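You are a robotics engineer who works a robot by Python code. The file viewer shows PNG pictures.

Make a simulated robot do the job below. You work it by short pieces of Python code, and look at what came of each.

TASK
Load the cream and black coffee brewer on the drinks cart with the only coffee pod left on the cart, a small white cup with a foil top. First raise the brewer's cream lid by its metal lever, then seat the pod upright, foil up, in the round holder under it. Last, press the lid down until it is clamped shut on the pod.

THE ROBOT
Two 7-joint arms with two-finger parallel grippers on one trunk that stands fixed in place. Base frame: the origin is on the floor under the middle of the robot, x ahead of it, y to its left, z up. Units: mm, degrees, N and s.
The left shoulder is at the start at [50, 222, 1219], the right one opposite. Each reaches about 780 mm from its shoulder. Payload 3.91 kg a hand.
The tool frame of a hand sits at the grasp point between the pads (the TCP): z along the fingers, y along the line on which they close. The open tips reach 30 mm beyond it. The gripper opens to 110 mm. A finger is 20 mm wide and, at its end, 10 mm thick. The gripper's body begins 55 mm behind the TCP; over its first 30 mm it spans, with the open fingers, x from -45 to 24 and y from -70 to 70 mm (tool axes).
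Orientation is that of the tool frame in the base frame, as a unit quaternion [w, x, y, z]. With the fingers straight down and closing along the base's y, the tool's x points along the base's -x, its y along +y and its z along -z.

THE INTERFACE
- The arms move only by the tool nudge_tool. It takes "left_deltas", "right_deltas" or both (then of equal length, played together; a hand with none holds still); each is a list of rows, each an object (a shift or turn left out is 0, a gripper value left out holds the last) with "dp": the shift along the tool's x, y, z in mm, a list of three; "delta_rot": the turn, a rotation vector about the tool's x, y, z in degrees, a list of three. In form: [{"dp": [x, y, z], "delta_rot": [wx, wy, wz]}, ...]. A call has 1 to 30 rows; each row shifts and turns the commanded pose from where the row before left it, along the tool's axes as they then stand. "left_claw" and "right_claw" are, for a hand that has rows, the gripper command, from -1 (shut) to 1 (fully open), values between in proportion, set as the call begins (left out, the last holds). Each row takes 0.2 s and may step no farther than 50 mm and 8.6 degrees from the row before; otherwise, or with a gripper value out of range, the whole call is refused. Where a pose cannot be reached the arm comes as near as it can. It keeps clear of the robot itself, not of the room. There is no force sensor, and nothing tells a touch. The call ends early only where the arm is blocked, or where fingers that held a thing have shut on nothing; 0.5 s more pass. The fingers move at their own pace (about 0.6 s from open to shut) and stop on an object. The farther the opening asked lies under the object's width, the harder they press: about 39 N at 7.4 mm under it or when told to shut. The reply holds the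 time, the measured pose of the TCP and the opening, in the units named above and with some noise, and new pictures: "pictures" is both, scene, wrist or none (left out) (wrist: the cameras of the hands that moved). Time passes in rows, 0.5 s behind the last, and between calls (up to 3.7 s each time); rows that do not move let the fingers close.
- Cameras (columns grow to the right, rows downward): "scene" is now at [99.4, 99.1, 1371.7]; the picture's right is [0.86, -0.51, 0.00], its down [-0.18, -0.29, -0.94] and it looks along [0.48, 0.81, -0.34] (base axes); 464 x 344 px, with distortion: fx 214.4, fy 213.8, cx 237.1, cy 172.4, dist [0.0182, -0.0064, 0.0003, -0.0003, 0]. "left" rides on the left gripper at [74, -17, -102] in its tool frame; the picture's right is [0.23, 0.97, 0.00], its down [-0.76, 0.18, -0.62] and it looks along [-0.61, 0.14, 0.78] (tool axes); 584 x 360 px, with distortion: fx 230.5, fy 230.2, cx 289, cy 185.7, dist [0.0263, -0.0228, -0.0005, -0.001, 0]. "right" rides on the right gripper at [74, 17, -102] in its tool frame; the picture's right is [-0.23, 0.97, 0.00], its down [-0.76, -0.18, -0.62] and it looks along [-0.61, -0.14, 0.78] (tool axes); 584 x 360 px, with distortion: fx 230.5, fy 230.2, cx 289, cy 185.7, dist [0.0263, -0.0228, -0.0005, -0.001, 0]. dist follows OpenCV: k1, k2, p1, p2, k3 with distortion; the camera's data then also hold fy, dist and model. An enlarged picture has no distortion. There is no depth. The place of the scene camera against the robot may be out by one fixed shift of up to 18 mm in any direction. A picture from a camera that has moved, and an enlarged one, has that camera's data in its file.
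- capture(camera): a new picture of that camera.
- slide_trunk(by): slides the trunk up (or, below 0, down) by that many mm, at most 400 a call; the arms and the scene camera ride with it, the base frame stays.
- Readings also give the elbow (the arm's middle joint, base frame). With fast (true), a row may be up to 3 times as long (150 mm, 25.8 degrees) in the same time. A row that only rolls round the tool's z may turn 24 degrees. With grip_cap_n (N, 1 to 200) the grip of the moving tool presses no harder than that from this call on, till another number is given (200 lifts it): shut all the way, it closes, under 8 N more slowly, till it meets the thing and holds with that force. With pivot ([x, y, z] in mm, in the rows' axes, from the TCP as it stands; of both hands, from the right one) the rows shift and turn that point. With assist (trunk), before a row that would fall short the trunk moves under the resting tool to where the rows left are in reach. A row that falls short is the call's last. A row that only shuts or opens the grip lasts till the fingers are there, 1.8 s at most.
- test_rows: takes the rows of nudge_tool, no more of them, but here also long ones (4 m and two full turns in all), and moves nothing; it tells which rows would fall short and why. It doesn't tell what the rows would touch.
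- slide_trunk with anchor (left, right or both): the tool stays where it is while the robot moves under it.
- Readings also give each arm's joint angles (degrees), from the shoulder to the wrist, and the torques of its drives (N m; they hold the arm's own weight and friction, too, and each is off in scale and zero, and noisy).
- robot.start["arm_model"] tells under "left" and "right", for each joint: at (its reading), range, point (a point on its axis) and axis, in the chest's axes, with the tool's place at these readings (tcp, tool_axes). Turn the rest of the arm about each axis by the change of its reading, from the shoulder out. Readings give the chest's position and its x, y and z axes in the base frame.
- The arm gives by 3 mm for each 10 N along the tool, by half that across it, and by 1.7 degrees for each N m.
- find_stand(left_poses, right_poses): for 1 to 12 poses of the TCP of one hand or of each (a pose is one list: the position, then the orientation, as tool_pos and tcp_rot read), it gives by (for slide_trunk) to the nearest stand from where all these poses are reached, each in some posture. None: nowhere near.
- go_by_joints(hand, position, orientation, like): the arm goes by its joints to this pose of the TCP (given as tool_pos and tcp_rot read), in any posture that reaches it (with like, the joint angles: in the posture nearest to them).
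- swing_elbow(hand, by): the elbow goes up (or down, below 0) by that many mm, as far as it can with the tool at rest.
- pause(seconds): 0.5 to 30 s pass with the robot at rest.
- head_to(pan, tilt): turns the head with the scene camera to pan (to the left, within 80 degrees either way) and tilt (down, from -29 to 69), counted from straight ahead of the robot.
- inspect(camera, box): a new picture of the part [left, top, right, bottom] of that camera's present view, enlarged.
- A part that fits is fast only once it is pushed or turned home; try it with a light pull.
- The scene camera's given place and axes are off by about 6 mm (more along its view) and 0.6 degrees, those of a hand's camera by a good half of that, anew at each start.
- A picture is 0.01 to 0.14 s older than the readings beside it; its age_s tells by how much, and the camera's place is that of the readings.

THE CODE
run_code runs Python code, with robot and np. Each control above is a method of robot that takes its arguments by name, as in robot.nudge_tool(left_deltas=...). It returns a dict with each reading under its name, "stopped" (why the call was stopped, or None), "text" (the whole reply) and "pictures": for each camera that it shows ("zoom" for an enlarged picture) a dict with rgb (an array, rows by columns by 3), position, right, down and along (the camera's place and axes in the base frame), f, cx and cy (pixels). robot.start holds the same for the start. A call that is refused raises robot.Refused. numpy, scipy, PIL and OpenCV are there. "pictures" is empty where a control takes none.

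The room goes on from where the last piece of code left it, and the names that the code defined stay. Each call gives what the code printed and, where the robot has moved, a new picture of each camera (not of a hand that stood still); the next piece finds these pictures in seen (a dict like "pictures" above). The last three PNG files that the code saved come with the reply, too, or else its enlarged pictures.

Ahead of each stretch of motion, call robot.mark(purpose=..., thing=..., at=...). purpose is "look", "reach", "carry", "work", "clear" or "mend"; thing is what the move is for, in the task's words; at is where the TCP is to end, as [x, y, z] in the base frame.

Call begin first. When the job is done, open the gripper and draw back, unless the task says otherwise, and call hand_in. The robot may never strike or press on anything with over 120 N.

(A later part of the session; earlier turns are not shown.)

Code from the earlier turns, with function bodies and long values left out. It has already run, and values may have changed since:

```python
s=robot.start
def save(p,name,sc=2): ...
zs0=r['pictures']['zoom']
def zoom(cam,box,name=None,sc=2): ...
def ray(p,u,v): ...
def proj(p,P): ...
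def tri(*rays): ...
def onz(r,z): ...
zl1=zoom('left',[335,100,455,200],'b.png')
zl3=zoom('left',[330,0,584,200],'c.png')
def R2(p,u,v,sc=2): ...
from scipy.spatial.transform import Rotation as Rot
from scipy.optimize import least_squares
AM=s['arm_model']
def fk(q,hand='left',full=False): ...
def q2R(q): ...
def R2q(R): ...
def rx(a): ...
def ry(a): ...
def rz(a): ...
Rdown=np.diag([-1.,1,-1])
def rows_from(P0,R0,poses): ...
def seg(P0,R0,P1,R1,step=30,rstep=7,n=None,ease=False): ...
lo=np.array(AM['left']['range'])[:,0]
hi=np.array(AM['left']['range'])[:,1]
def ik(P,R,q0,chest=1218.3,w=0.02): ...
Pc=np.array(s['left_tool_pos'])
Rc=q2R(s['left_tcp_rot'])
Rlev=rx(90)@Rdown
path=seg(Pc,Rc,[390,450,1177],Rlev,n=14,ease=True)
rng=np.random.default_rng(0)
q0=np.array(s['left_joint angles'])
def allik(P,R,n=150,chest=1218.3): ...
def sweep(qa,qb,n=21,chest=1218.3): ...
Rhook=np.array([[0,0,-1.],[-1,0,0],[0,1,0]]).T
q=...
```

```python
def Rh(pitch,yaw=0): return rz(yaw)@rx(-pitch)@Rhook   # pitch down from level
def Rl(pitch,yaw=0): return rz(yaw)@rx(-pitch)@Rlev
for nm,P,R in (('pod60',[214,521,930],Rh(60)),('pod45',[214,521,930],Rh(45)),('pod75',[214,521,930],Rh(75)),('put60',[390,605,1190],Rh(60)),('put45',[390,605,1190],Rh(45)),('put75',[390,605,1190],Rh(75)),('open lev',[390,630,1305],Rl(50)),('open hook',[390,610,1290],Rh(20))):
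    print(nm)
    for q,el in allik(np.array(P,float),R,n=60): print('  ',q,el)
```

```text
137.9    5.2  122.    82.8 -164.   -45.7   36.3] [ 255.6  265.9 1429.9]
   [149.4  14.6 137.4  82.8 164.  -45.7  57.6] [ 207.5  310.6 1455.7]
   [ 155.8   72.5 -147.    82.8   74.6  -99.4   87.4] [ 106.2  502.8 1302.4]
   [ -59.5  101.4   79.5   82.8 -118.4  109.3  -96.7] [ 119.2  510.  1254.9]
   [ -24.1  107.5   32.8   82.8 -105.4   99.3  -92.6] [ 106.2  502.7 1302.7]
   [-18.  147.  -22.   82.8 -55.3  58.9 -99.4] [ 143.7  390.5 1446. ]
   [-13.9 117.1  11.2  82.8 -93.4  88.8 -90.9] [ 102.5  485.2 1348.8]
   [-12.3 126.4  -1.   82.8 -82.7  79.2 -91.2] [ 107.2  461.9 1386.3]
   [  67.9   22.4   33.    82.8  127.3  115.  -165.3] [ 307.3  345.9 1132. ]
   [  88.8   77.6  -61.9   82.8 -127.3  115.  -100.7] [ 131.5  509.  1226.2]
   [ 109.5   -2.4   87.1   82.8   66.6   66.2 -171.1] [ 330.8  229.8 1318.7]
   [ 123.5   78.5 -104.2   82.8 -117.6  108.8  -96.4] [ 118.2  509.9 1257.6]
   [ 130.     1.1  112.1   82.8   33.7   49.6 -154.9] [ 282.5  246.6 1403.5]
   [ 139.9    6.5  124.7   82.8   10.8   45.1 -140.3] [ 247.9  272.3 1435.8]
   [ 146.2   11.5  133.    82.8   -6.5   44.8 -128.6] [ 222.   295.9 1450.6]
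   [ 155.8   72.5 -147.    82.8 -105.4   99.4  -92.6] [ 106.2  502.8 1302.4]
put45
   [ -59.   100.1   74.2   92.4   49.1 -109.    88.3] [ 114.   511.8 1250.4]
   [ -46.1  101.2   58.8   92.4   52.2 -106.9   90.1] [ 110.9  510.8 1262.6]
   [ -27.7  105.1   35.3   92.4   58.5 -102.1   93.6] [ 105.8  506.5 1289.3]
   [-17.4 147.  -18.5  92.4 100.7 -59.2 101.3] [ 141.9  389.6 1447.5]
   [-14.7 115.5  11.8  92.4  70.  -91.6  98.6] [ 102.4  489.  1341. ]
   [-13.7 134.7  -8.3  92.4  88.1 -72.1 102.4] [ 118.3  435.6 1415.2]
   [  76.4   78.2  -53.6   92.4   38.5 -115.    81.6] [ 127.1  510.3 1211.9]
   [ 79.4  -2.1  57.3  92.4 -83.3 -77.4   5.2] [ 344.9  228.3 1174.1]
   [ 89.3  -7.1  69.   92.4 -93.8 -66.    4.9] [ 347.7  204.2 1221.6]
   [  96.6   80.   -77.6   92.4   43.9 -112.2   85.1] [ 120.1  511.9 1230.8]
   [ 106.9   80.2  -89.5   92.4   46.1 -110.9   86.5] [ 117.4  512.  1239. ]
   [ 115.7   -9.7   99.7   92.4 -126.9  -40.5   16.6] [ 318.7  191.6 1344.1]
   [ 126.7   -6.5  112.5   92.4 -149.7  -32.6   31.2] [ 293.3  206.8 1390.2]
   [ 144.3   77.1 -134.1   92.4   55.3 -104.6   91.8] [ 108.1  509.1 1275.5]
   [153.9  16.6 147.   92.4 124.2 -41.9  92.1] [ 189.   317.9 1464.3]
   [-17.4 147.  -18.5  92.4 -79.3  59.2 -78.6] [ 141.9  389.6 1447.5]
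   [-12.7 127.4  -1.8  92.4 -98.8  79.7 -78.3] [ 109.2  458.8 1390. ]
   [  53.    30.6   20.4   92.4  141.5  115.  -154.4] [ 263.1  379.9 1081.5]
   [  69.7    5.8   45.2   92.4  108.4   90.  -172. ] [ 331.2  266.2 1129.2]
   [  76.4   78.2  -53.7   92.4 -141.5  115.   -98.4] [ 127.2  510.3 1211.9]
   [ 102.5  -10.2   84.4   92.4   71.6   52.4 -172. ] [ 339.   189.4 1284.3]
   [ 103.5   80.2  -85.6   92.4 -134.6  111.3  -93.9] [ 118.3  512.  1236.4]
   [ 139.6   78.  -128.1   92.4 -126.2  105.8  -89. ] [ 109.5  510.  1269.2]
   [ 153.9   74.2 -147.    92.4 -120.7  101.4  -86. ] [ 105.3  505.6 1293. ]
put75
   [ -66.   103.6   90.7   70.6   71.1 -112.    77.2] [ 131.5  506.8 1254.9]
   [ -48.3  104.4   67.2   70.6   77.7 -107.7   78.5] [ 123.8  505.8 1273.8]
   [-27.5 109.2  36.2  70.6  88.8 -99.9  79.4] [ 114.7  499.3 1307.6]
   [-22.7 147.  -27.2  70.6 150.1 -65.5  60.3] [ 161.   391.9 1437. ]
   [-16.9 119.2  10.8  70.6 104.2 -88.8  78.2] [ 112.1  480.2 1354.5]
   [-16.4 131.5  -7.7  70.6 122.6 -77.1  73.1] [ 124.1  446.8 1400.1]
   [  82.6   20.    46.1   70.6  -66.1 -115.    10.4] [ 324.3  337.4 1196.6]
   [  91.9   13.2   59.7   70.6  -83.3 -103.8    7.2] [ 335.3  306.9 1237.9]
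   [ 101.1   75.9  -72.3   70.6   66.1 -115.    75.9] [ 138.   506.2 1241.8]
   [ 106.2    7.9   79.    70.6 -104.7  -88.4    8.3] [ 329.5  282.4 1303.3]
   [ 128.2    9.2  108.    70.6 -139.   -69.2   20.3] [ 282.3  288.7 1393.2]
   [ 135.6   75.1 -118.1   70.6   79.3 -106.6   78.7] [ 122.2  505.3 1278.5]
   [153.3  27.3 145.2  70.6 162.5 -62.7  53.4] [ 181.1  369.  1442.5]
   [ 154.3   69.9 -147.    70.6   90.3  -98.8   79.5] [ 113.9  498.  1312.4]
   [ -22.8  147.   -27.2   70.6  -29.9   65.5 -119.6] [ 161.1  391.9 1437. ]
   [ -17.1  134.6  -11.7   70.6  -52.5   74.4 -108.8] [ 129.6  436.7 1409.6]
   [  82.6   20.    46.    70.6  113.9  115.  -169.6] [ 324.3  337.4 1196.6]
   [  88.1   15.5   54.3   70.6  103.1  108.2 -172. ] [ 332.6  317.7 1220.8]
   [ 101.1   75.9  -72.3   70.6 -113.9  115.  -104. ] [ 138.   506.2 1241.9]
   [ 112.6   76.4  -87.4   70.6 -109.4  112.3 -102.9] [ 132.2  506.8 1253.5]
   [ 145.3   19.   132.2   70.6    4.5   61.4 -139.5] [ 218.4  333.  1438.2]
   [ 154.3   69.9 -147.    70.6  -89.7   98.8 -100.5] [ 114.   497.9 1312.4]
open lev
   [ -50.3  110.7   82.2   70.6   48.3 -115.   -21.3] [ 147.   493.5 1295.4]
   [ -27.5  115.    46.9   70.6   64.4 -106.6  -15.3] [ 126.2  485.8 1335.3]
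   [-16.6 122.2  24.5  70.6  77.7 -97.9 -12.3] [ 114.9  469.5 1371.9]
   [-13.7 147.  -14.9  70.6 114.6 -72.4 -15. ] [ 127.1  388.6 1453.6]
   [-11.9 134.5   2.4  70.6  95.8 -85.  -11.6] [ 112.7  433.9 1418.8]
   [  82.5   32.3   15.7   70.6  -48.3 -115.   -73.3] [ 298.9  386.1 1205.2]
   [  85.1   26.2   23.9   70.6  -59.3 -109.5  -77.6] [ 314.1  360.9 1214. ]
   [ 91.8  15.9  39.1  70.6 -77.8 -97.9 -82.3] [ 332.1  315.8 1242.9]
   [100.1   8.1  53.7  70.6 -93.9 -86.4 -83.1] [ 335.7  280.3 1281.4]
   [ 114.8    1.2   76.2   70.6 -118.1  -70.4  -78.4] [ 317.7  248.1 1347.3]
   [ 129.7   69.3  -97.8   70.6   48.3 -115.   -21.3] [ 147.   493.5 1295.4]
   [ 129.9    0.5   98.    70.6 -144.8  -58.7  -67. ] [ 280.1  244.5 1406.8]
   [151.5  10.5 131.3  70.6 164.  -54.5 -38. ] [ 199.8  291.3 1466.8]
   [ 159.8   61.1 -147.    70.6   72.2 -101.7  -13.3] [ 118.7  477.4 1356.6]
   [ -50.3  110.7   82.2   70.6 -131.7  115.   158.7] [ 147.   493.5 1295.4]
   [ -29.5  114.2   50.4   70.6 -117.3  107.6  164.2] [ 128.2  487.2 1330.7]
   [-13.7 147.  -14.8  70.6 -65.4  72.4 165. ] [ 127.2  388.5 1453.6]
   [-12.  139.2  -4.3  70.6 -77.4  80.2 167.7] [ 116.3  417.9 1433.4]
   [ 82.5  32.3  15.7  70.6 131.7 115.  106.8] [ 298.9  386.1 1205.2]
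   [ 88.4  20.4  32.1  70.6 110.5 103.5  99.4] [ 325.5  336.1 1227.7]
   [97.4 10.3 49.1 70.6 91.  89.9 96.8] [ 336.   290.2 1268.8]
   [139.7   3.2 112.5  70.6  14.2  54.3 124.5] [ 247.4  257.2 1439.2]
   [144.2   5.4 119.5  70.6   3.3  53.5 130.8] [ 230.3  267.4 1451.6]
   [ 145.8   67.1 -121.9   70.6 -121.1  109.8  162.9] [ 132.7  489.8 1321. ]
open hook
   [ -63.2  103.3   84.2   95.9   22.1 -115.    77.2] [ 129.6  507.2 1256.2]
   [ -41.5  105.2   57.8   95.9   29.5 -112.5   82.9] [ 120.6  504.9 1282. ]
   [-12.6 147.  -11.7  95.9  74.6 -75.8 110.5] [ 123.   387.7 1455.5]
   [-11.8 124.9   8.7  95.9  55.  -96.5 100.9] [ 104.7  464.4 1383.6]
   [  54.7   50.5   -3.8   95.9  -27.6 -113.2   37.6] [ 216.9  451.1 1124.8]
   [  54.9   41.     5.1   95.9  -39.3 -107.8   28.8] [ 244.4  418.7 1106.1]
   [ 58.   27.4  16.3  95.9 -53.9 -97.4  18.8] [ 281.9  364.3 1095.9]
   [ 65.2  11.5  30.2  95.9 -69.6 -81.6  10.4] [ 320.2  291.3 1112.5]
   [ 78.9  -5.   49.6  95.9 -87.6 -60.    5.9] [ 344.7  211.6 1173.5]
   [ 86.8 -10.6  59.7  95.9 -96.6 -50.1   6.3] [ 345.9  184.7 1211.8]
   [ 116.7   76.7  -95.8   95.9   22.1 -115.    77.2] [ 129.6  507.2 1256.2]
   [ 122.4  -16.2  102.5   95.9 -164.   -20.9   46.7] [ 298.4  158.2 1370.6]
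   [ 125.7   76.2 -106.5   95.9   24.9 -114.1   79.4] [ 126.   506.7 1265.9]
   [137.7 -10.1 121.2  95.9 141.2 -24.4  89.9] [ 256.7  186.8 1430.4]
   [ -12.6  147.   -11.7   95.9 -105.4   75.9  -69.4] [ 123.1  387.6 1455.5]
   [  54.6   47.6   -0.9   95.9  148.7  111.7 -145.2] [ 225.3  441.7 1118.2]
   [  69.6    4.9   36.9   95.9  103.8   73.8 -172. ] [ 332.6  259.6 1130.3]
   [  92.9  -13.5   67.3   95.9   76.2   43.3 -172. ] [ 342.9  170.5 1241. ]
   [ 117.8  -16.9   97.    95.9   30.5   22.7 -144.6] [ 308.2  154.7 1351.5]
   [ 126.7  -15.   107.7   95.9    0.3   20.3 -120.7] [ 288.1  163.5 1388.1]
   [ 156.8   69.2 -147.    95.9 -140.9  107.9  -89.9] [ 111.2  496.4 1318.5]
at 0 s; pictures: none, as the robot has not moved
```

```python
for nm,P,R in (('pod60',[214,521,930],Rh(60)),('pod45',[214,521,930],Rh(45)),('pod75',[214,521,930],Rh(75))):
    print(nm)
    for q,el in allik(np.array(P,float),R,n=60):
        if q[5]<0: print('  ',q,el)
for Pt,R in (([390,440,1190.],Rl(0)),([390,450,1180.],Rl(10)),([390,450,1195.],Rl(15)),([390,450,1230.],Rl(15))):
  Pt=np.array(Pt)
  for like in ([28,0,4,116,-88,-87,-53],[30,-12,12,116,-96,-75,-53]):
    q,e,el=ik(Pt,R,np.array(like,float))
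    sw=sweep(q0,q,11); d=(Pt-Pc)/np.linalg.norm(Pt-Pc)
    print(Pt,q,el,'dev',round(max(np.linalg.norm(np.cross(a[0]-Pc,d)) for a in sw)))
for a in sw: print(a[0],a[1],a[2],a[3][:,2])
# cabinet side: front-left vertical edge
for v in (200,240): print(R2(zs0,338,v,1))
print(tri(R2(zs0,343,178,1),R2(zl1,122,632)))
```

```text
pod60
   [-46.6  49.5  38.  128.8  29.6 -98.9  95.8] [ -72.7  456.5 1080.4]
   [ -44.3  147.   -37.6  128.8   30.2  -27.3 -166.7] [ 231.2  394.5 1380.9]
   [-34.  136.3 -37.1 128.8  42.4 -35.6 172. ] [ 179.1  436.4 1380.9]
   [ -13.7   15.5   42.8  128.8   -3.  -109.7   51.1] [ -2.7 314.8 939.7]
   [   4.    -0.5   52.9  128.8  -21.5 -104.5   26.1] [ 82.6 235.4 922.1]
   [ 15.9 110.6 -61.2 128.8  48.6 -63.  137.9] [  35.   506.9 1306. ]
   [ 32.  -14.9  73.4 128.8 -39.2 -87.9  -1.7] [209.8 164.1 973.2]
   [ 40.2 107.8 -79.9 128.8  47.3 -69.4 131.6] [   6.2  511.6 1275.6]
   [ 49.2 -17.8  87.  128.8 -45.1 -76.3 -14.5] [ 269.7  150.2 1029.8]
   [ 62.7 107.6 -97.8 128.8  45.8 -74.5 126.5] [ -14.5  511.9 1248.5]
   [  86.8  110.1 -116.5  128.8   43.4  -80.3  120.4] [ -35.6  507.9 1214.2]
   [103.9   1.  128.4 128.8 -39.6 -32.9 -67.4] [ 341.6  242.9 1277.6]
   [114.9  10.8 134.9 128.8 -22.6 -24.9 -94.4] [ 318.7  291.7 1327.7]
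   [ 123.9   20.   139.1  128.8    1.3  -22.4 -126.7] [ 286.8  336.5 1359.1]
   [ 128.4   25.   140.7  128.8   14.2  -23.3 -143.9] [ 266.7  359.6 1370.5]
   [ 134.4   31.6  142.2  128.8   27.9  -26.4 -163.1] [ 237.8  388.5 1379.7]
   [146.   43.7 142.9 128.8  42.4 -35.6 172. ] [ 179.1  436.4 1380.9]
   [ 150.3  147.  -142.5  128.8   15.4 -107.2   75.6] [-56.7 394.6 999.5]
pod45
   [-55.9  62.5  28.6 131.2  17.9 -99.  116.1] [ -46.7  490.7 1131.6]
   [ -49.5  140.8  -26.6  131.2   38.9  -54.2 -172. ] [ 232.9  417.1 1350.8]
   [ -45.3   51.3   25.9  131.2   10.1 -102.1  103.3] [ -64.8  459.9 1079.3]
   [ -38.6   41.8   26.2  131.2    3.1 -103.4   92.3] [ -70.6  427.3 1038.4]
   [-36.5 123.3 -26.6 131.2  39.3 -67.  170.2] [ 157.3  475.8 1332.9]
   [-26.2 114.1 -30.6 131.2  37.8 -73.7 161.3] [ 115.1  497.9 1311.6]
   [-15.9   7.3  36.9 131.2 -22.2 -96.2  51.1] [-15.1 271.9 931.5]
   [  0.3 103.7 -49.3 131.2  34.5 -81.8 150. ] [  62.8  515.  1274. ]
   [ 21.6 -23.   67.4 131.2 -38.7 -70.2   8.9] [160.6 123.  959.6]
   [ 53.5 100.  -96.1 131.2  30.6 -87.9 140.3] [  23.   518.8 1235.7]
   [ 72.  -23.  112.6 131.2 -31.2 -40.9 -38.4] [ 315.1  123.  1124.2]
   [  72.7  100.9 -113.2  131.2   29.1  -89.7  137.1] [  11.1  517.9 1222.2]
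   [ 83.2 -17.6 122.3 131.2 -22.4 -35.4 -56. ] [ 335.5  148.6 1173.3]
   [ 106.     2.8  140.6  131.2   13.1  -32.6 -113.4] [ 339.4  249.5 1285.2]
   [ 115.6   15.7  147.   131.2   28.1  -38.5 -140.1] [ 313.   313.4 1325.4]
   [158.1  68.5 147.  131.2  37.2 -75.6 158.6] [ 102.6  503.1 1303.8]
pod75
   [-66.   59.2  53.5 122.6  56.5 -85.7  98. ] [ -71.8  486.  1151. ]
   [ -40.8  147.   -45.2  122.6  -11.1   -4.5 -131. ] [ 218.9  396.2 1392. ]
   [ -38.   144.7  -44.9  122.6   28.1   -5.  -172. ] [ 205.8  405.7 1394.4]
   [-36.4 143.4 -44.8 122.6  43.1  -6.1 172. ] [ 198.3  411.1 1395.3]
   [ -21.3   30.5   45.7  122.6   27.2 -115.    66. ] [-27.5 385.6 981.1]
   [  0.9 120.8 -53.6 122.6  72.6 -37.7 122.8] [  59.8  486.1 1357.1]
   [  20.7    0.8   64.8  122.6  -27.2 -115.     8.9] [163.3 244.3 943.2]
   [ 20.8 115.2 -64.9 122.6  70.7 -48.3 117.7] [  18.9  499.2 1324.5]
   [ 34.7 113.  -74.1 122.6  69.2 -54.1 114.9] [  -1.7  503.6 1302.7]
   [ 44.   -6.6  80.5 122.6 -46.7 -99.7 -12. ] [ 259.3  207.7 1006.3]
   [ 56.   -7.7  89.  122.6 -53.8 -90.3 -19.9] [ 296.9  202.2 1052.1]
   [ 67.6 112.1 -97.3 122.6  65.4 -66.  109.2] [ -37.2  505.5 1251.5]
   [ 78.4  -5.  104.8 122.6 -63.7 -70.4 -32. ] [ 341.1  215.7 1153.4]
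   [105.7   7.1 122.1 122.6 -72.  -41.8 -45.8] [ 335.1  275.9 1287.6]
   [ 109.3  119.2 -124.1  122.6   57.8  -83.2   99.6] [ -69.5  490.2 1164.5]
   [125.1  21.3 131.2 122.6 -71.3 -18.6 -60.9] [ 280.   344.2 1363.9]
   [132.5  27.4 133.5 122.6 -61.4 -10.  -76.1] [ 249.2  372.  1382.1]
   [143.6  36.6 135.2 122.6  43.1  -6.1 172. ] [ 198.3  411.1 1395.3]
   [ 150.2  142.5 -135.3  122.6   36.  -109.7   75.4] [ -50.6  414.4 1013.6]
[ 390.  440. 1190.] [ 28.4   1.    4.9 116.5 -86.9 -86.1 -55. ] [209.  229.3 966. ] dev 220
[ 390.  440. 1190.] [ 30.3 -11.   13.  116.5 -94.3 -73.6 -54.9] [214.6 170.  975.1] dev 206
[ 390.  450. 1180.] [ 32.7  -1.4   9.1 116.5 -82.1 -89.8 -59.7] [227.5 218.  978.6] dev 225
[ 390.  450. 1180.] [ 35.5 -13.1  17.3 116.5 -89.3 -77.5 -60.6] [234.6 160.6 992.2] dev 210
[ 390.  450. 1195.] [ 38.4  -2.4  10.5 116.2 -81.1 -93.1 -64.9] [250.1 213.4 997.3] dev 230
[ 390.  450. 1195.] [ 41.4 -13.9  18.7 116.2 -88.3 -81.  -66. ] [ 256.2  157.3 1012.8] dev 214
[ 390.  450. 1230.] [ 44.5  -1.8  10.  115.1 -82.2 -94.3 -70. ] [ 272.8  216.4 1020.1] dev 236
[ 390.  450. 1230.] [ 47.4 -13.1  18.3 115.1 -89.5 -82.2 -70.8] [ 277.4  160.7 1035.3] dev 217
[ 280.6  371.6 1432. ] [ 163.7  146.9 1483.6] [ 280.7  371.6 1622. ] [-0.  0. -1.]
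[ 262.9  460.6 1408.9] [ 210.4  149.9 1459.2] [ 309.6  392.5 1580.1] [-0.2  0.4 -0.9]
[ 232.7  525.  1428.4] [ 251.8  152.6 1426.6] [ 329.2  406.1 1540.9] [-0.5  0.6 -0.6]
[ 223.7  557.4 1478. ] [ 286.7  154.8 1386.9] [ 342.6  411.8 1505.7] [-0.6  0.8 -0.1]
[ 253.4  562.5 1528.4] [ 313.8  156.6 1341.2] [ 352.6  409.7 1474.4] [-0.5  0.8  0.3]
[ 315.4  551.7 1550.5] [ 332.1  158.1 1291.2] [ 361.5  400.1 1445.7] [-0.2  0.8  0.6]
[ 386.1  536.3 1529.4] [ 340.9  159.2 1238.3] [ 370.4  383.4 1417.7] [0.1 0.8 0.6]
[ 438.6  521.7 1469.5] [ 339.8  159.9 1184.5] [ 379.3  360.5 1388.2] [0.3 0.8 0.4]
[ 456.2  506.5 1388.1] [ 328.6  160.4 1131.5] [ 386.9  332.5 1355.7] [0.4 0.9 0.2]
[ 436.8  484.6 1304.3] [ 307.6  160.7 1081.1] [ 391.2  300.7 1319.3] [ 0.2  1.  -0.1]
[ 390.  450. 1230.] [ 277.4  160.7 1035.3] [ 390.   266.5 1279.1] [-0.   1.  -0.3]
(array([  99.4,   99.1, 1371.7]), array([ 0.6,  0.6, -0.6]))
(array([  99.4,   99.1, 1371.7]), array([ 0.6,  0.5, -0.6]))
(array([679.8, 619.1, 887.7]), [2.141503386728953, 2.1415033867288624])
at 0 s; pictures: none, as the robot has not moved
```

```python
for Pt,R in (([390,455,1180.],Rl(0)),([375,455,1180.],Rl(0,-10)),([360,455,1180.],Rl(0,-20)),([350,450,1180.],Rl(0,-10)),([350,450,1180.],Rl(0,-30)),([340,440,1180.],Rl(0,-30))):
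  Pt=np.array(Pt)
  for like in ([28,0,4,116,-88,-87,-53],[30,-12,12,116,-96,-75,-53]):
    q,e,el=ik(Pt,R,np.array(like,float))
    sw=sweep(q0,q,21); d=(Pt-Pc)/np.linalg.norm(Pt-Pc)
    print(Pt,q,el,'dev',round(max(np.linalg.norm(np.cross(a[0]-Pc,d)) for a in sw)))
```

```text
[ 390.  455. 1180.] [ 26.9   2.3   7.  115.9 -84.8 -84.7 -53.2] [202.5 236.7 962.3] dev 224
[ 390.  455. 1180.] [ 29.3  -9.5  15.1 115.9 -92.2 -72.3 -53.6] [210.8 178.2 971. ] dev 207
[ 375.  455. 1180.] [ 20.6   3.4   8.2 126.8 -73.7 -80.3 -59. ] [172.9 242.9 947.3] dev 224
[ 375.  455. 1180.] [ 23.2  -9.1  15.2 126.8 -79.  -67.5 -62.2] [183.7 180.4 955. ] dev 196
[ 360.  455. 1180.] [ 14.    6.5  10.7 136.6 -59.9 -78.2 -63.8] [140.7 259.6 936.6] dev 230
[ 360.  455. 1180.] [ 16.6  -4.6  15.6 136.6 -62.4 -68.  -69.7] [153.4 203.9 939.1] dev 206
[ 350.  450. 1180.] [ 17.3   3.1   8.  132.5 -73.5 -81.3 -61.2] [157.2 241.2 940.6] dev 222
[ 350.  450. 1180.] [ 19.8  -9.7  14.5 132.5 -78.  -68.3 -64.6] [168.  177.1 948.1] dev 194
[ 350.  450. 1180.] [  7.8  10.2  14.2 144.  -45.6 -77.  -66.1] [108.8 279.9 931.6] dev 239
[ 350.  450. 1180.] [ 10.3   1.3  17.4 144.  -46.3 -70.2 -73. ] [122.1 235.1 929.1] dev 221
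[ 340.  440. 1180.] [  7.8   7.9  11.7 144.  -51.  -76.8 -65.5] [109.6 267.4 929.5] dev 233
[ 340.  440. 1180.] [ 10.4  -2.6  15.6 144.  -51.9 -68.1 -72.8] [122.7 214.2 929.1] dev 211
at 0 s; pictures: none, as the robot has not moved
```

```python
robot.mark(purpose='reach',thing='metal lever of the brewer lid',at=[391,513,1177])
Pc=np.array([375,455,1180.]);Rc=Rl(0,-10)
try:
    r=robot.go_by_joints(hand='left',position=Pc.tolist(),orientation=R2q(Rc),like=[23.5,-10.5,16,126.8,-79.6,-66,-62.5])
    print(r['text'])
except robot.Refused as e: print('refused',e)
```

```text
clock: 4.7
left_tool_pos: [286.2, 456.4, 1605.8]
left_tcp_rot: [0.988, 0.058, 0.054, -0.131]
left_gripper_width: 110.2
left_joint angles: [51.3, 59.6, 17.6, 104.0, 41.5, 12.0, 33.4]
left_joint torques: [6.69, 11.88, 1.83, 0.48, 0.04, -0.13, 0.02]
left_elbow: [175.2, 483.6, 1145.1]
right_tool_pos: [279.0, 9.0, 1383.7]
right_tcp_rot: [-0.001, -0.002, 1.0, 0.001]
right_gripper_width: 110.0
right_joint angles: [142.6, 8.9, -83.4, 77.5, -39.2, 110.9, -98.2]
right_joint torques: [8.47, 2.35, 3.47, -3.75, 0.03, 0.04, -0.02]
right_elbow: [230.5, -250.8, 1456.5]
trunk travel left (down, up): [-462.0, 21.0]
chest position: [1.3, -1.2, 1219.2]
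chest axes: [[1.0, 0.0, -0.001], [0.0, 1.0, 0.0011], [0.001, -0.0011, 1.0]]
head pan, tilt: [59.1, 20.1]
stopped (left hand): the arm was blocked; the commanded pose is now the measured one
at 5 s; pictures: scene, left
```

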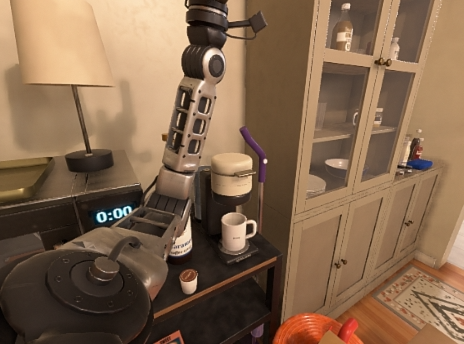

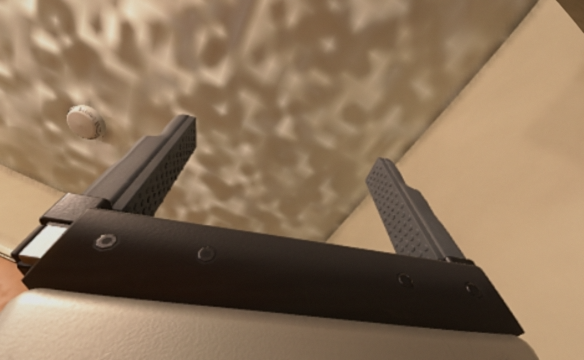

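```python
zA=zoom('scene',[0,130,230,300],'a.png')
zB=zoom('scene',[165,240,245,300],'b.png')
zC=zoom('scene',[200,142,280,212],'c.png')
print({a:(b if a!='rgb' else b.shape) for a,b in zA.items()})
```

```text
{'position': array([ 100.5,   97.9, 1372.4]), 'right': array([ 0.9, -0.5, -0. ]), 'down': array([-0.2, -0.3, -0.9]), 'along': array([ 0.5,  0.8, -0.3]), 'f': 438.4, 'cx': 478.2, 'cy': 87.3, 'age_s': 0.022, 'rgb': (348, 464, 3)}
at 5 s; pictures: a.png, b.png, c.png
```

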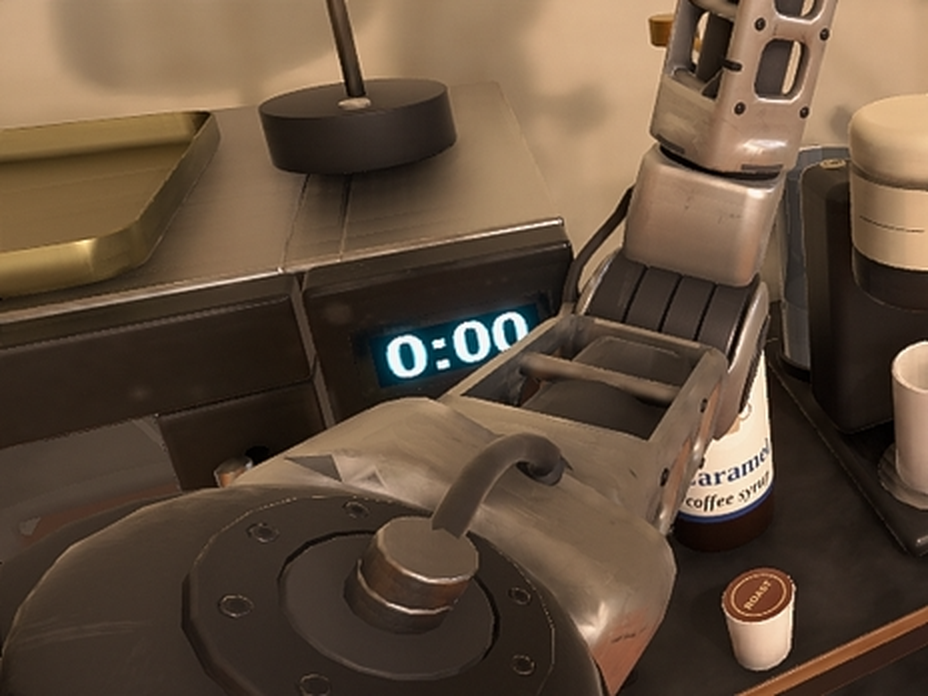

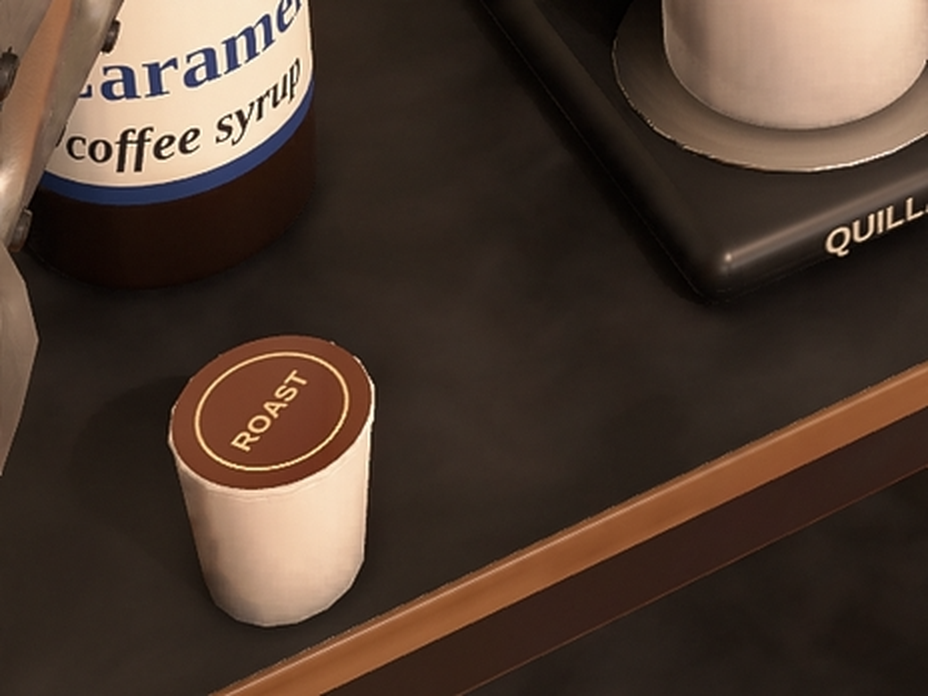

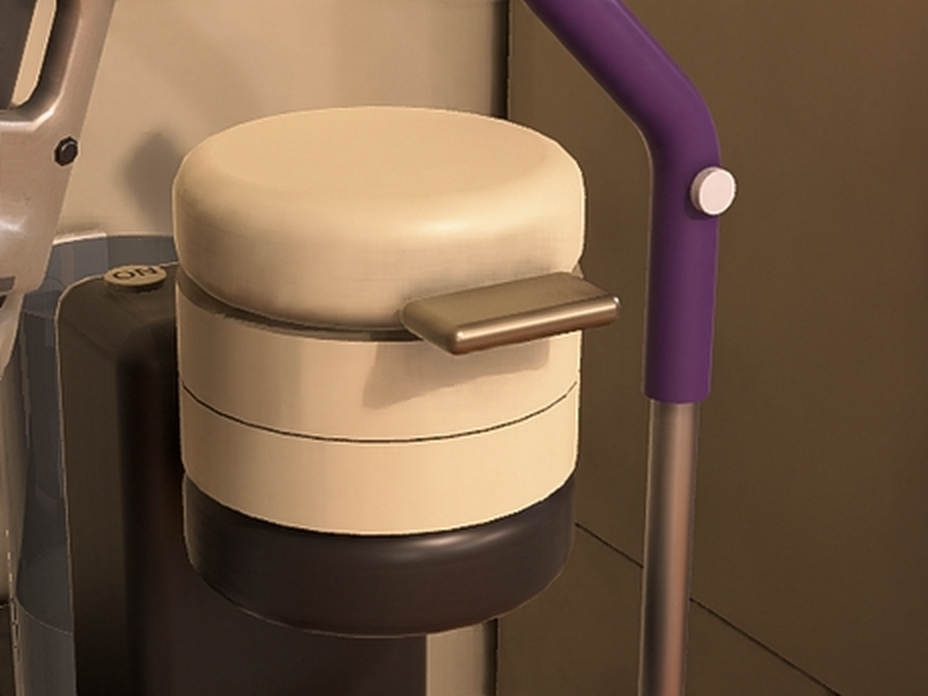

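```python
print('microwave top corner',tri(R2(zA,563,220),R2(zl3,590,42)))
print('ON button',tri(R2(zC,135,274),R2(zl1,982,391)))
print('pump',tri(R2(zA,672,20),R2(zl3,782,435)))
qn=np.array(r['left_joint angles']);Pn=np.array(r['left_tool_pos']);Rn=q2R(r['left_tcp_rot'])
qt=np.array([23.5,-2,12,126.8,-76,-75,-60.5])
from scipy.interpolate import PchipInterpolator
qm=np.array([47,36,17,108,32,-26,33.])
sp=PchipInterpolator([0,0.33,1],np.array([qn,qm,qt]))
c=np.array([0,0,1218.3])
off=Pn-(fk(qn)[0]+c);print(off)
path=[];q=qn.copy()
for t in np.linspace(0,1,25)[1:]:
    P,T=fk(sp(t)); P=P+c+off*(1-t); path.append((P,T))
    q,e,el=ik(P,T,q); print(P,T[:,2].round(2),'|',q,el)
rows=rows_from(Pn,Rn,path)
print([ (round(np.linalg.norm(a['dp'])),round(np.linalg.norm(a['delta_rot']),1)) for a in rows])
```

```text
microwave top corner (array([ 140.5,  557.2, 1197. ]), [0.39392282318114386, 0.3939228231810071])
ON button (array([ 358. ,  714.5, 1141.8]), [3.1551645187253823, 3.155164518725164])
pump (array([ 230.3,  656.9, 1276.1]), [1.525195182045045, 1.5251951820452205])
[ 2.1 -1.3  2.1]
[ 313.9  461.8 1594.7] [ 0.2 -0.1  1. ] | [ 52.   56.3  16.7 104.   41.7   6.6  32.6] [ 188.3  472.9 1134.7]
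[ 341.6  464.6 1581.3] [ 0.3 -0.   1. ] | [ 51.6  53.1  16.8 104.4  41.5   1.3  32.2] [ 198.3  463.6 1125.1]
[ 368.6  465.  1566. ] [ 0.3 -0.   0.9] | [ 51.1  49.9  16.9 104.8  40.7  -4.   32. ] [ 207.8  453.5 1115.5]
[ 394.4  463.4 1549. ] [0.4 0.  0.9] | [ 50.5  46.7  17.  105.3  39.3  -9.   32. ] [ 216.3  442.9 1106. ]
[ 418.5  460.1 1530.8] [0.5 0.1 0.9] | [ 49.8  43.7  17.  105.9  37.5 -13.8  32.3] [ 223.5  432.3 1096.9]
[ 440.6  455.5 1511.7] [0.6 0.1 0.8] | [ 49.   41.   16.9 106.5  35.4 -18.2  32.8] [ 229.3  421.8 1088.1]
[ 460.4  449.9 1492.2] [0.7 0.1 0.8] | [ 48.2  38.4  16.7 107.1  33.3 -22.4  33.4] [ 233.8  411.8 1079.6]
[ 477.8  443.5 1472.7] [0.7 0.1 0.7] | [ 47.2  36.1  16.4 107.8  31.  -26.1  34. ] [ 237.1  402.3 1071.6]
[ 493.3  437.1 1452.7] [0.8 0.1 0.7] | [ 46.2  34.1  15.9 108.5  28.3 -29.6  34.4] [ 239.1  393.5 1063.7]
[ 507.2  431.2 1431.9] [0.8 0.1 0.6] | [ 45.   32.3  15.3 109.3  24.8 -33.   34.3] [ 239.4  385.9 1056.1]
[ 519.1  426.3 1410.3] [0.8 0.1 0.5] | [ 43.6  30.9  14.4 110.2  20.7 -36.3  33.7] [ 238.3  379.6 1048.7]
[ 528.9  422.7 1388.1] [0.9 0.2 0.5] | [ 42.1  29.9  13.3 111.1  15.9 -39.7  32.6] [ 235.7  374.7 1041.7]
[ 536.2  420.6 1365.6] [0.9 0.2 0.4] | [ 40.4  29.3  11.9 112.1  10.6 -43.2  31.2] [ 231.9  371.6 1035.1]
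[ 540.7  420.3 1342.9] [0.9 0.3 0.3] | [ 38.7  29.2  10.2 113.1   5.  -47.   29.4] [ 226.7  370.4 1029.1]
[ 541.9  421.8 1320.5] [0.9 0.3 0.3] | [ 36.9  29.5   8.3 114.2  -0.8 -51.3  27.1] [ 220.4  371.4 1024.2]
[ 539.7  424.9 1298.5] [0.9 0.4 0.2] | [ 35.   30.4   6.  115.4  -6.6 -56.2  24.3] [ 213.   374.7 1020.5]
[ 533.6  429.6 1277.4] [0.9 0.5 0.1] | [ 33.2  31.8   3.5 116.7 -12.2 -61.9  20.8] [ 205.   380.2 1018.4]
[ 523.3  435.4 1257.7] [0.8 0.6 0.1] | [ 31.6  33.7   0.8 117.9 -17.4 -68.4  16.5] [ 196.8  387.4 1018. ]
[ 508.6  441.8 1239.7] [0.8 0.7 0. ] | [ 30.1  35.8  -2.2 119.3 -22.2 -75.8  11.1] [ 188.6  395.8 1019.2]
[ 489.5  448.3 1223.8] [0.7 0.8 0. ] | [ 28.9  38.2  -5.3 120.7 -26.7 -83.9   4.6] [ 181.   404.8 1022.1]
[ 466.   454.2 1210.5] [ 0.6  0.8 -0. ] | [ 27.9  40.7  -8.5 122.1 -31.  -92.7  -3.1] [ 173.9  414.2 1026.5]
[ 438.4  458.5 1200.1] [ 0.4  0.9 -0. ] | [  27.2   43.4  -11.9  123.6  -35.2 -102.1  -12.1] [ 167.5  423.9 1032.6]
[ 407.2  460.5 1192.9] [ 0.3  0.9 -0. ] | [  27.    46.4  -15.7  125.2  -39.6 -112.   -22.4] [ 162.   434.2 1040.8]
[ 372.9  459.4 1189.1] [ 0.2  1.  -0. ] | [  23.6   40.7  -12.3  126.8  -52.6 -115.   -41.7] [ 159.5  413.  1016.8]
[(30, np.float64(6.3)), (31, np.float64(6.1)), (31, np.float64(5.9)), (31, np.float64(5.7)), (30, np.float64(5.4)), (30, np.float64(5.1)), (28, np.float64(4.8)), (27, np.float64(4.5)), (26, np.float64(4.3)), (26, np.float64(4.7)), (25, np.float64(5.5)), (24, np.float64(6.4)), (24, np.float64(7.4)), (23, np.float64(8.4)), (23, np.float64(9.4)), (22, np.float64(10.3)), (22, np.float64(11.2)), (23, np.float64(11.9)), (24, np.float64(12.6)), (26, np.float64(13.3)), (28, np.float64(13.9)), (30, np.float64(14.4)), (32, np.float64(14.9)), (34, np.float64(15.3))]
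at 5 s; pictures: none, as the robot has not moved
```

```python
from scipy.spatial.transform import RotationSpline
from scipy.interpolate import CubicSpline
def smooth(keys,ts=None,step=35,rstep=7.5,N=400):
    if ts is None:
        ts=[0]
        for a,b in zip(keys[:-1],keys[1:]):
            ts.append(ts[-1]+max(np.linalg.norm(np.array(a[0])-b[0])/step,np.degrees(Rot.from_matrix(a[1].T@b[1]).magnitude())/rstep))
    ps=PchipInterpolator(ts,np.array([k[0] for k in keys],float)); rs=RotationSpline(ts,Rot.from_matrix([k[1] for k in keys]))
    T=np.linspace(0,ts[-1],N);PP=ps(T);RR=rs(T)
    ds=np.maximum(np.linalg.norm(np.diff(PP,axis=0),axis=1)/step,np.degrees((RR[:-1].inv()*RR[1:]).magnitude())/rstep)
    S=np.concatenate([[0],np.cumsum(ds)]);n=int(np.ceil(S[-1]))+1
    u=np.concatenate([[0.5],np.ones(n-2),[0.5]]) if n>2 else np.ones(n)
    u=np.cumsum(u)/u.sum()*S[-1]
    tt=np.interp(u,S,T)
    return [(ps(t),rs(t).as_matrix()) for t in tt]
def sim(path,q,chest=1218.3):
    q=np.array(q,float)
    for P,T in path:
        q,e,el=ik(P,T,q,chest); print(P,'|',q,el,round(e,1))
Pm,Tm=fk(qm);Pm=Pm+c
for Pe,Re in (([385,455,1160],Rh(0,-5)),):
    path=smooth([(Pn,Rn),(np.array([445,430,1475.]),Tm),(np.array([455,415,1300.]),Rh(-18,-35)@rz(-25)),(np.array(Pe,float),Re)])
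    print(np.degrees(Rot.from_matrix(Rh(-45,-80).T@Tm).as_rotvec()))
    sim(path,qn)
    print(robot.test_rows(left_deltas=rows_from(Pn,Rn,path))['text'])
```

```text
[  1.7   0.2 -34.7]
[ 300.7  454.3 1597.4] | [ 51.4  57.5  16.9 104.7  41.3   9.1  32.4] [ 183.1  476.4 1136.8] 0.0
[ 329.8  450.1 1580.5] | [ 50.   53.8  17.1 106.4  40.9   3.8  31.4] [ 193.4  465.8 1122.9] 0.0
[ 358.5  446.  1563. ] | [ 49.   50.2  17.1 107.6  40.4  -1.8  31.2] [ 202.9  454.6 1110.6] 0.0
[ 386.5  441.9 1544.4] | [ 48.2  46.7  17.1 108.7  39.4  -7.9  31.5] [ 211.9  442.7 1099.4] 0.0
[ 412.8  437.8 1523.8] | [ 47.5  43.1  17.3 109.9  37.7 -14.8  32.6] [ 220.3  429.8 1088.4] 0.0
[ 433.9  433.7 1501.1] | [ 46.6  39.4  18.1 111.8  34.6 -22.6  34.3] [ 227.5  415.9 1077. ] 0.0
[ 444.9  430.1 1475.6] | [ 45.1  35.5  19.6 115.5  29.4 -31.6  36.6] [ 232.2  400.4 1063.3] 0.0
[ 447.8  426.8 1449.1] | [ 43.3  31.   20.7 120.2  21.6 -40.1  38.3] [ 235.9  381.8 1048.1] 0.0
[ 449.9  423.8 1424.8] | [ 41.8  26.3  20.3 124.   12.  -46.2  38.7] [ 239.8  360.6 1034.4] 0.0
[ 451.6  421.4 1402.9] | [ 40.5  21.7  18.8 126.7   1.7 -50.1  38.4] [ 242.6  338.3 1022.3] 0.0
[ 452.8  419.3 1382.6] | [ 39.2  17.2  16.9 128.2  -9.  -52.3  37.8] [ 243.6  315.6 1011.5] 0.0
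[ 453.7  417.6 1363.1] | [ 37.9  12.8  14.7 128.8 -20.  -53.4  37.5] [ 242.8  293.1 1002. ] 0.0
[ 454.4  416.3 1344. ] | [ 36.5   8.7  12.6 128.5 -31.1 -53.8  37.9] [240.2 271.7 993.9] 0.0
[ 454.8  415.4 1324.7] | [ 35.1   5.2  10.7 127.3 -42.1 -54.2  39. ] [236.3 252.8 987.4] 0.0
[ 455.   415.  1304.7] | [ 33.7   2.3   9.  125.6 -52.4 -55.3  40.8] [231.6 237.5 982.2] 0.0
[ 453.6  415.8 1283.9] | [ 32.5   0.3   7.7 123.7 -61.2 -57.6  42.3] [226.5 226.3 977.9] 0.0
[ 447.8  418.9 1262.1] | [ 31.   -1.2   7.2 122.5 -67.8 -60.7  42.5] [220.2 218.3 973.4] 0.0
[ 438.   424.4 1239.7] | [ 29.2  -2.4   7.3 121.8 -72.7 -64.   41.6] [212.7 212.1 968.5] 0.0
[ 425.   431.7 1217.1] | [ 27.3  -3.4   8.1 121.5 -76.5 -67.2  40.1] [204.2 207.4 963.4] 0.0
[ 409.8  440.4 1194.2] | [ 25.3  -4.1   9.4 121.3 -79.6 -70.2  38.5] [194.9 204.  958.2] 0.0
[ 393.3  450.  1171.4] | [ 23.2  -4.6  11.1 120.7 -82.6 -72.9  37.3] [185.1 202.  953.1] 0.0
[ 385.  455. 1160.] | [ 22.2  -4.8  12.  120.2 -84.  -74.2  36.9] [180.2 201.5 950.7] 0.0
every row is in reach
at 5 s; pictures: scene
```

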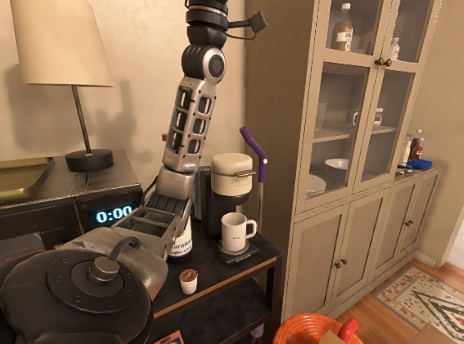

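```python
Pc,Rc=Pn.copy(),Rn.copy()
log=[]
def claw(w): return float(w/110*2-1)
def go(path,w=None,**kw):
    global Pc,Rc,r
    rows=rows_from(Pc,Rc,path)
    if w is not None: kw['left_claw']=claw(w)
    r=robot.nudge_tool(left_deltas=rows,**kw)
    Pm=np.array(r['left_tool_pos']);Rm=q2R(r['left_tcp_rot'])
    Pc,Rc=np.array(path[-1][0],float),path[-1][1]
    print('stopped',r['stopped'],'pos',Pm,'err',Pm-Pc,np.degrees(Rot.from_matrix(Rm@Rc.T).as_rotvec()).round(2),'w',r['left_gripper_width'])
    print(' q',r['left_joint angles'],'elbow',r['left_elbow'],'chest',r['chest position']); print(' tau',r['left_joint torques'])
    for l in r['text'].split('\n'):
        if ':' not in l or 'short' in l or 'stopp' in l: print(l)
    if r['stopped']: Pc,Rc=Pm,Rm
    log.append(r)
    return r
robot.mark(purpose='mend',thing='left elbow blocked at the microwave',at=path[8][0].tolist())
full=path
go(full[:9],w=16)
```

```text
stopped None pos [ 446.7  425.6 1423.6] err [-3.2  1.8 -1.2] [ 0.1 -0.   0.2] w 16.0
 q [41.9, 24.8, 21.5, 124.4, 12.9, -46.5, 36.3] elbow [243.8, 354.5, 1033.5] chest [-0.4, -0.4, 1219.4]
 tau [11.44, 5.81, 0.52, 1.81, 0.1, 0.97, 0.01]
at 7 s; pictures: scene, left
```

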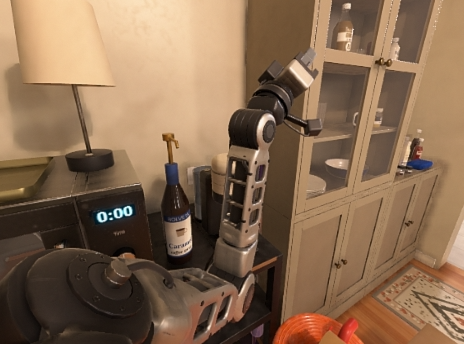

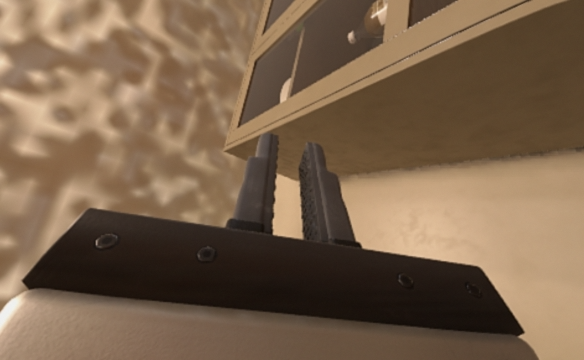

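```python
Pc=np.array(r['left_tool_pos'])
robot.mark(purpose='reach',thing='metal lever of the brewer lid',at=[391,510,1158])
go(full[9:])
h1=zoom('left',[170,100,410,250],'a.png')
s1=zoom('scene',[200,142,320,232],'b.png')
```

```text
stopped None pos [ 387.8  454.4 1159.9] err [ 2.8 -0.6 -0.1] [-0.1  0.  -0. ] w 16.0
 q [23.6, -10.3, 15.4, 119.7, -87.3, -68.6, 36.9] elbow [185.7, 170.4, 960.4] chest [-0.0, 0.5, 1220.9]
 tau [11.66, 2.09, -1.82, 3.02, -1.0, 0.73, -0.03]
at 10 s; pictures: scene, left, a.png, b.png
```

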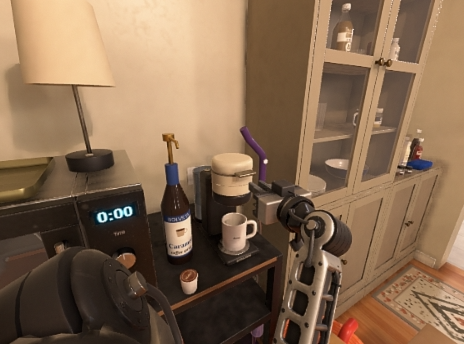

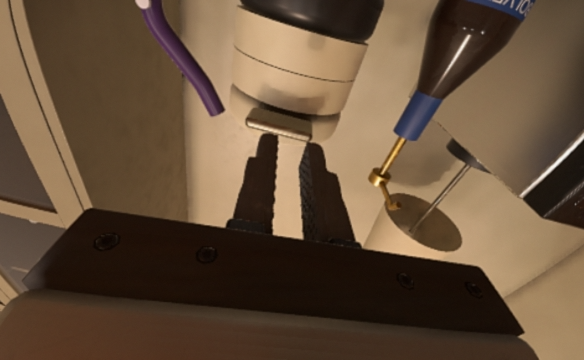

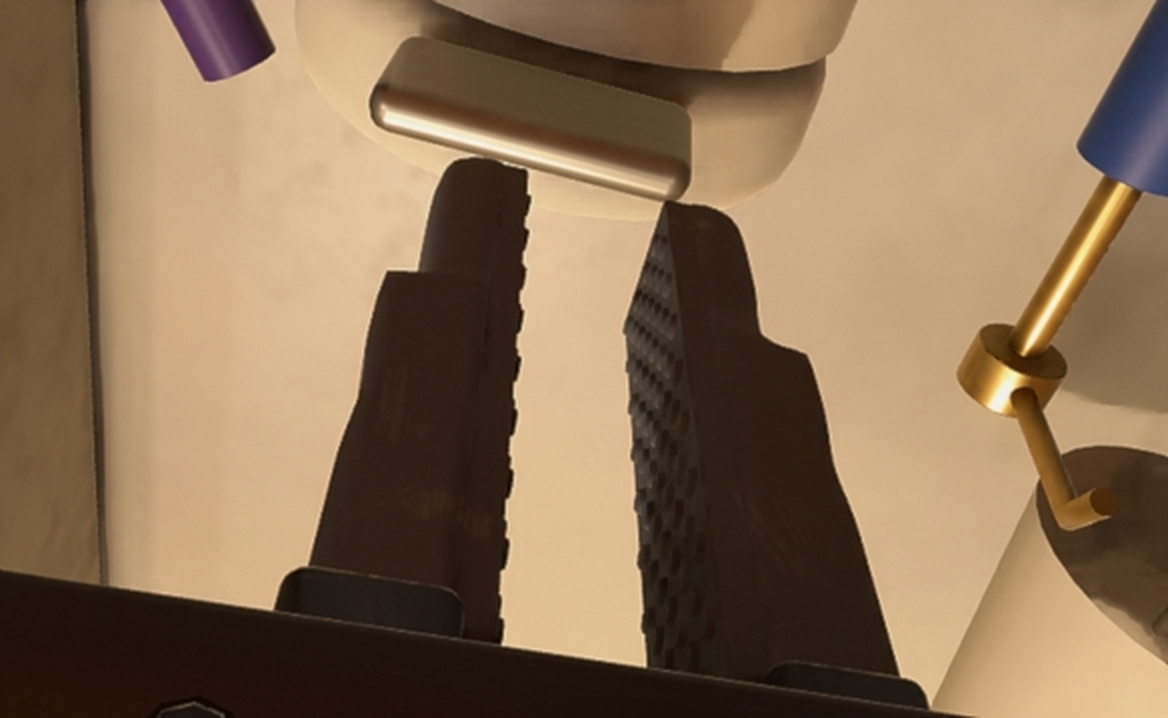

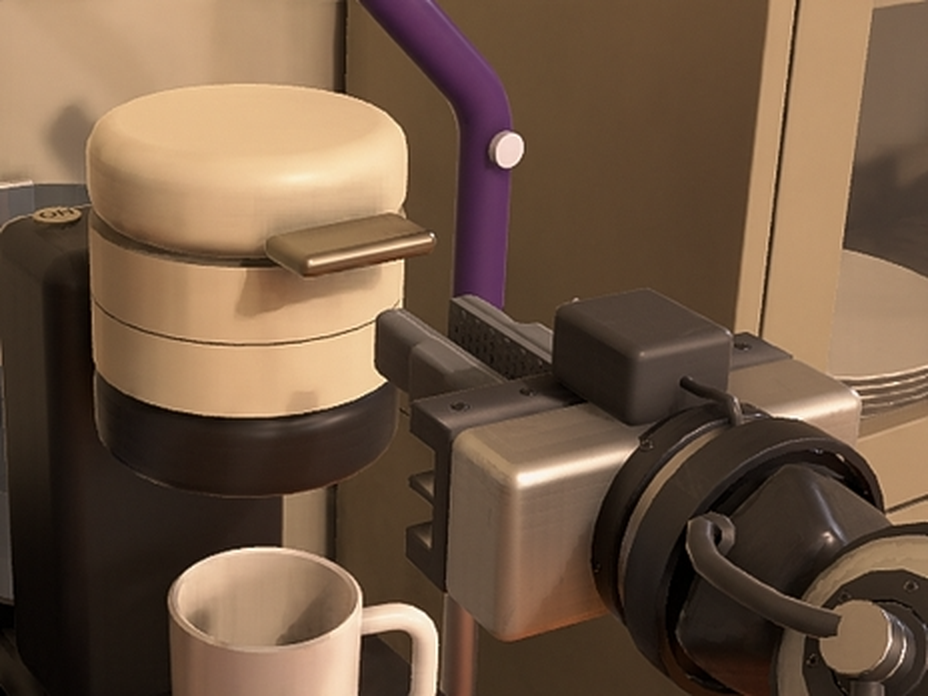

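```python
Pc=Pc+[3.2,-1.8,1.2]
Pm=np.array(r['left_tool_pos']);Rm=q2R(r['left_tcp_rot'])
def P2(p,P,sc=2): return (proj(p,P)+0.5)*sc-0.5
for t in ([10,8,30],[10,-8,30],[-10,8,30],[-10,-8,30],[-10,18,30],[10,18,30]):
    P=Pm+Rm@t; print(t,P2(h1,P),P2(s1,P))
print('lever FL',tri(R2(h1,684,180),R2(zl1,355,338)), tri(R2(h1,684,180),R2(zC,455,340)))
print('lever FR',tri(R2(h1,376,105),R2(zl1,272,515)), tri(R2(h1,376,105),R2(zC,618,308)))
print('lever RL',tri(R2(h1,688,112),R2(zl1,458,358)), tri(R2(h1,688,112),R2(zC,403,312)))
print('pump',tri(R2(h1,1012,378),R2(zl3,766,428)))
h2=zoom('left',[210,0,410,150],'a.png')
```

```text
[10, 8, 30] [651.1 175.7] [428.5 382. ]
[10, -8, 30] [532.7 150.2] [471.6 372.7]
[-10, 8, 30] [613.9 299.9] [430.3 323.7]
[-10, -8, 30] [504.1 278.2] [474. 315.]
[-10, 18, 30] [680.9 313.2] [402.4 329.2]
[10, 18, 30] [723.2 191.2] [400.9 387.9]
lever FL (array([ 372.6,  527.4, 1168.7]), [0.18620814637354233, 0.1862081463734866]) (array([ 370.9,  539.1, 1173.8]), [0.5118142690935512, 0.5118142690936276])
lever FR (array([ 427. ,  527.9, 1169.5]), [0.2868723577868602, 0.2868723577865634]) (array([ 426.6,  539.9, 1173.1]), [3.254722719687865, 3.254722719687719])
lever RL (array([ 372.4,  555.4, 1167.7]), [0.16369317537769992, 0.16369317537788103]) (array([ 371.2,  567.3, 1172.3]), [0.08848402795228967, 0.08848402795217666])
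pump (array([ 232. ,  657.9, 1267.8]), [0.17626737104772122, 0.1762673710477153])
at 10 s; pictures: a.png
```

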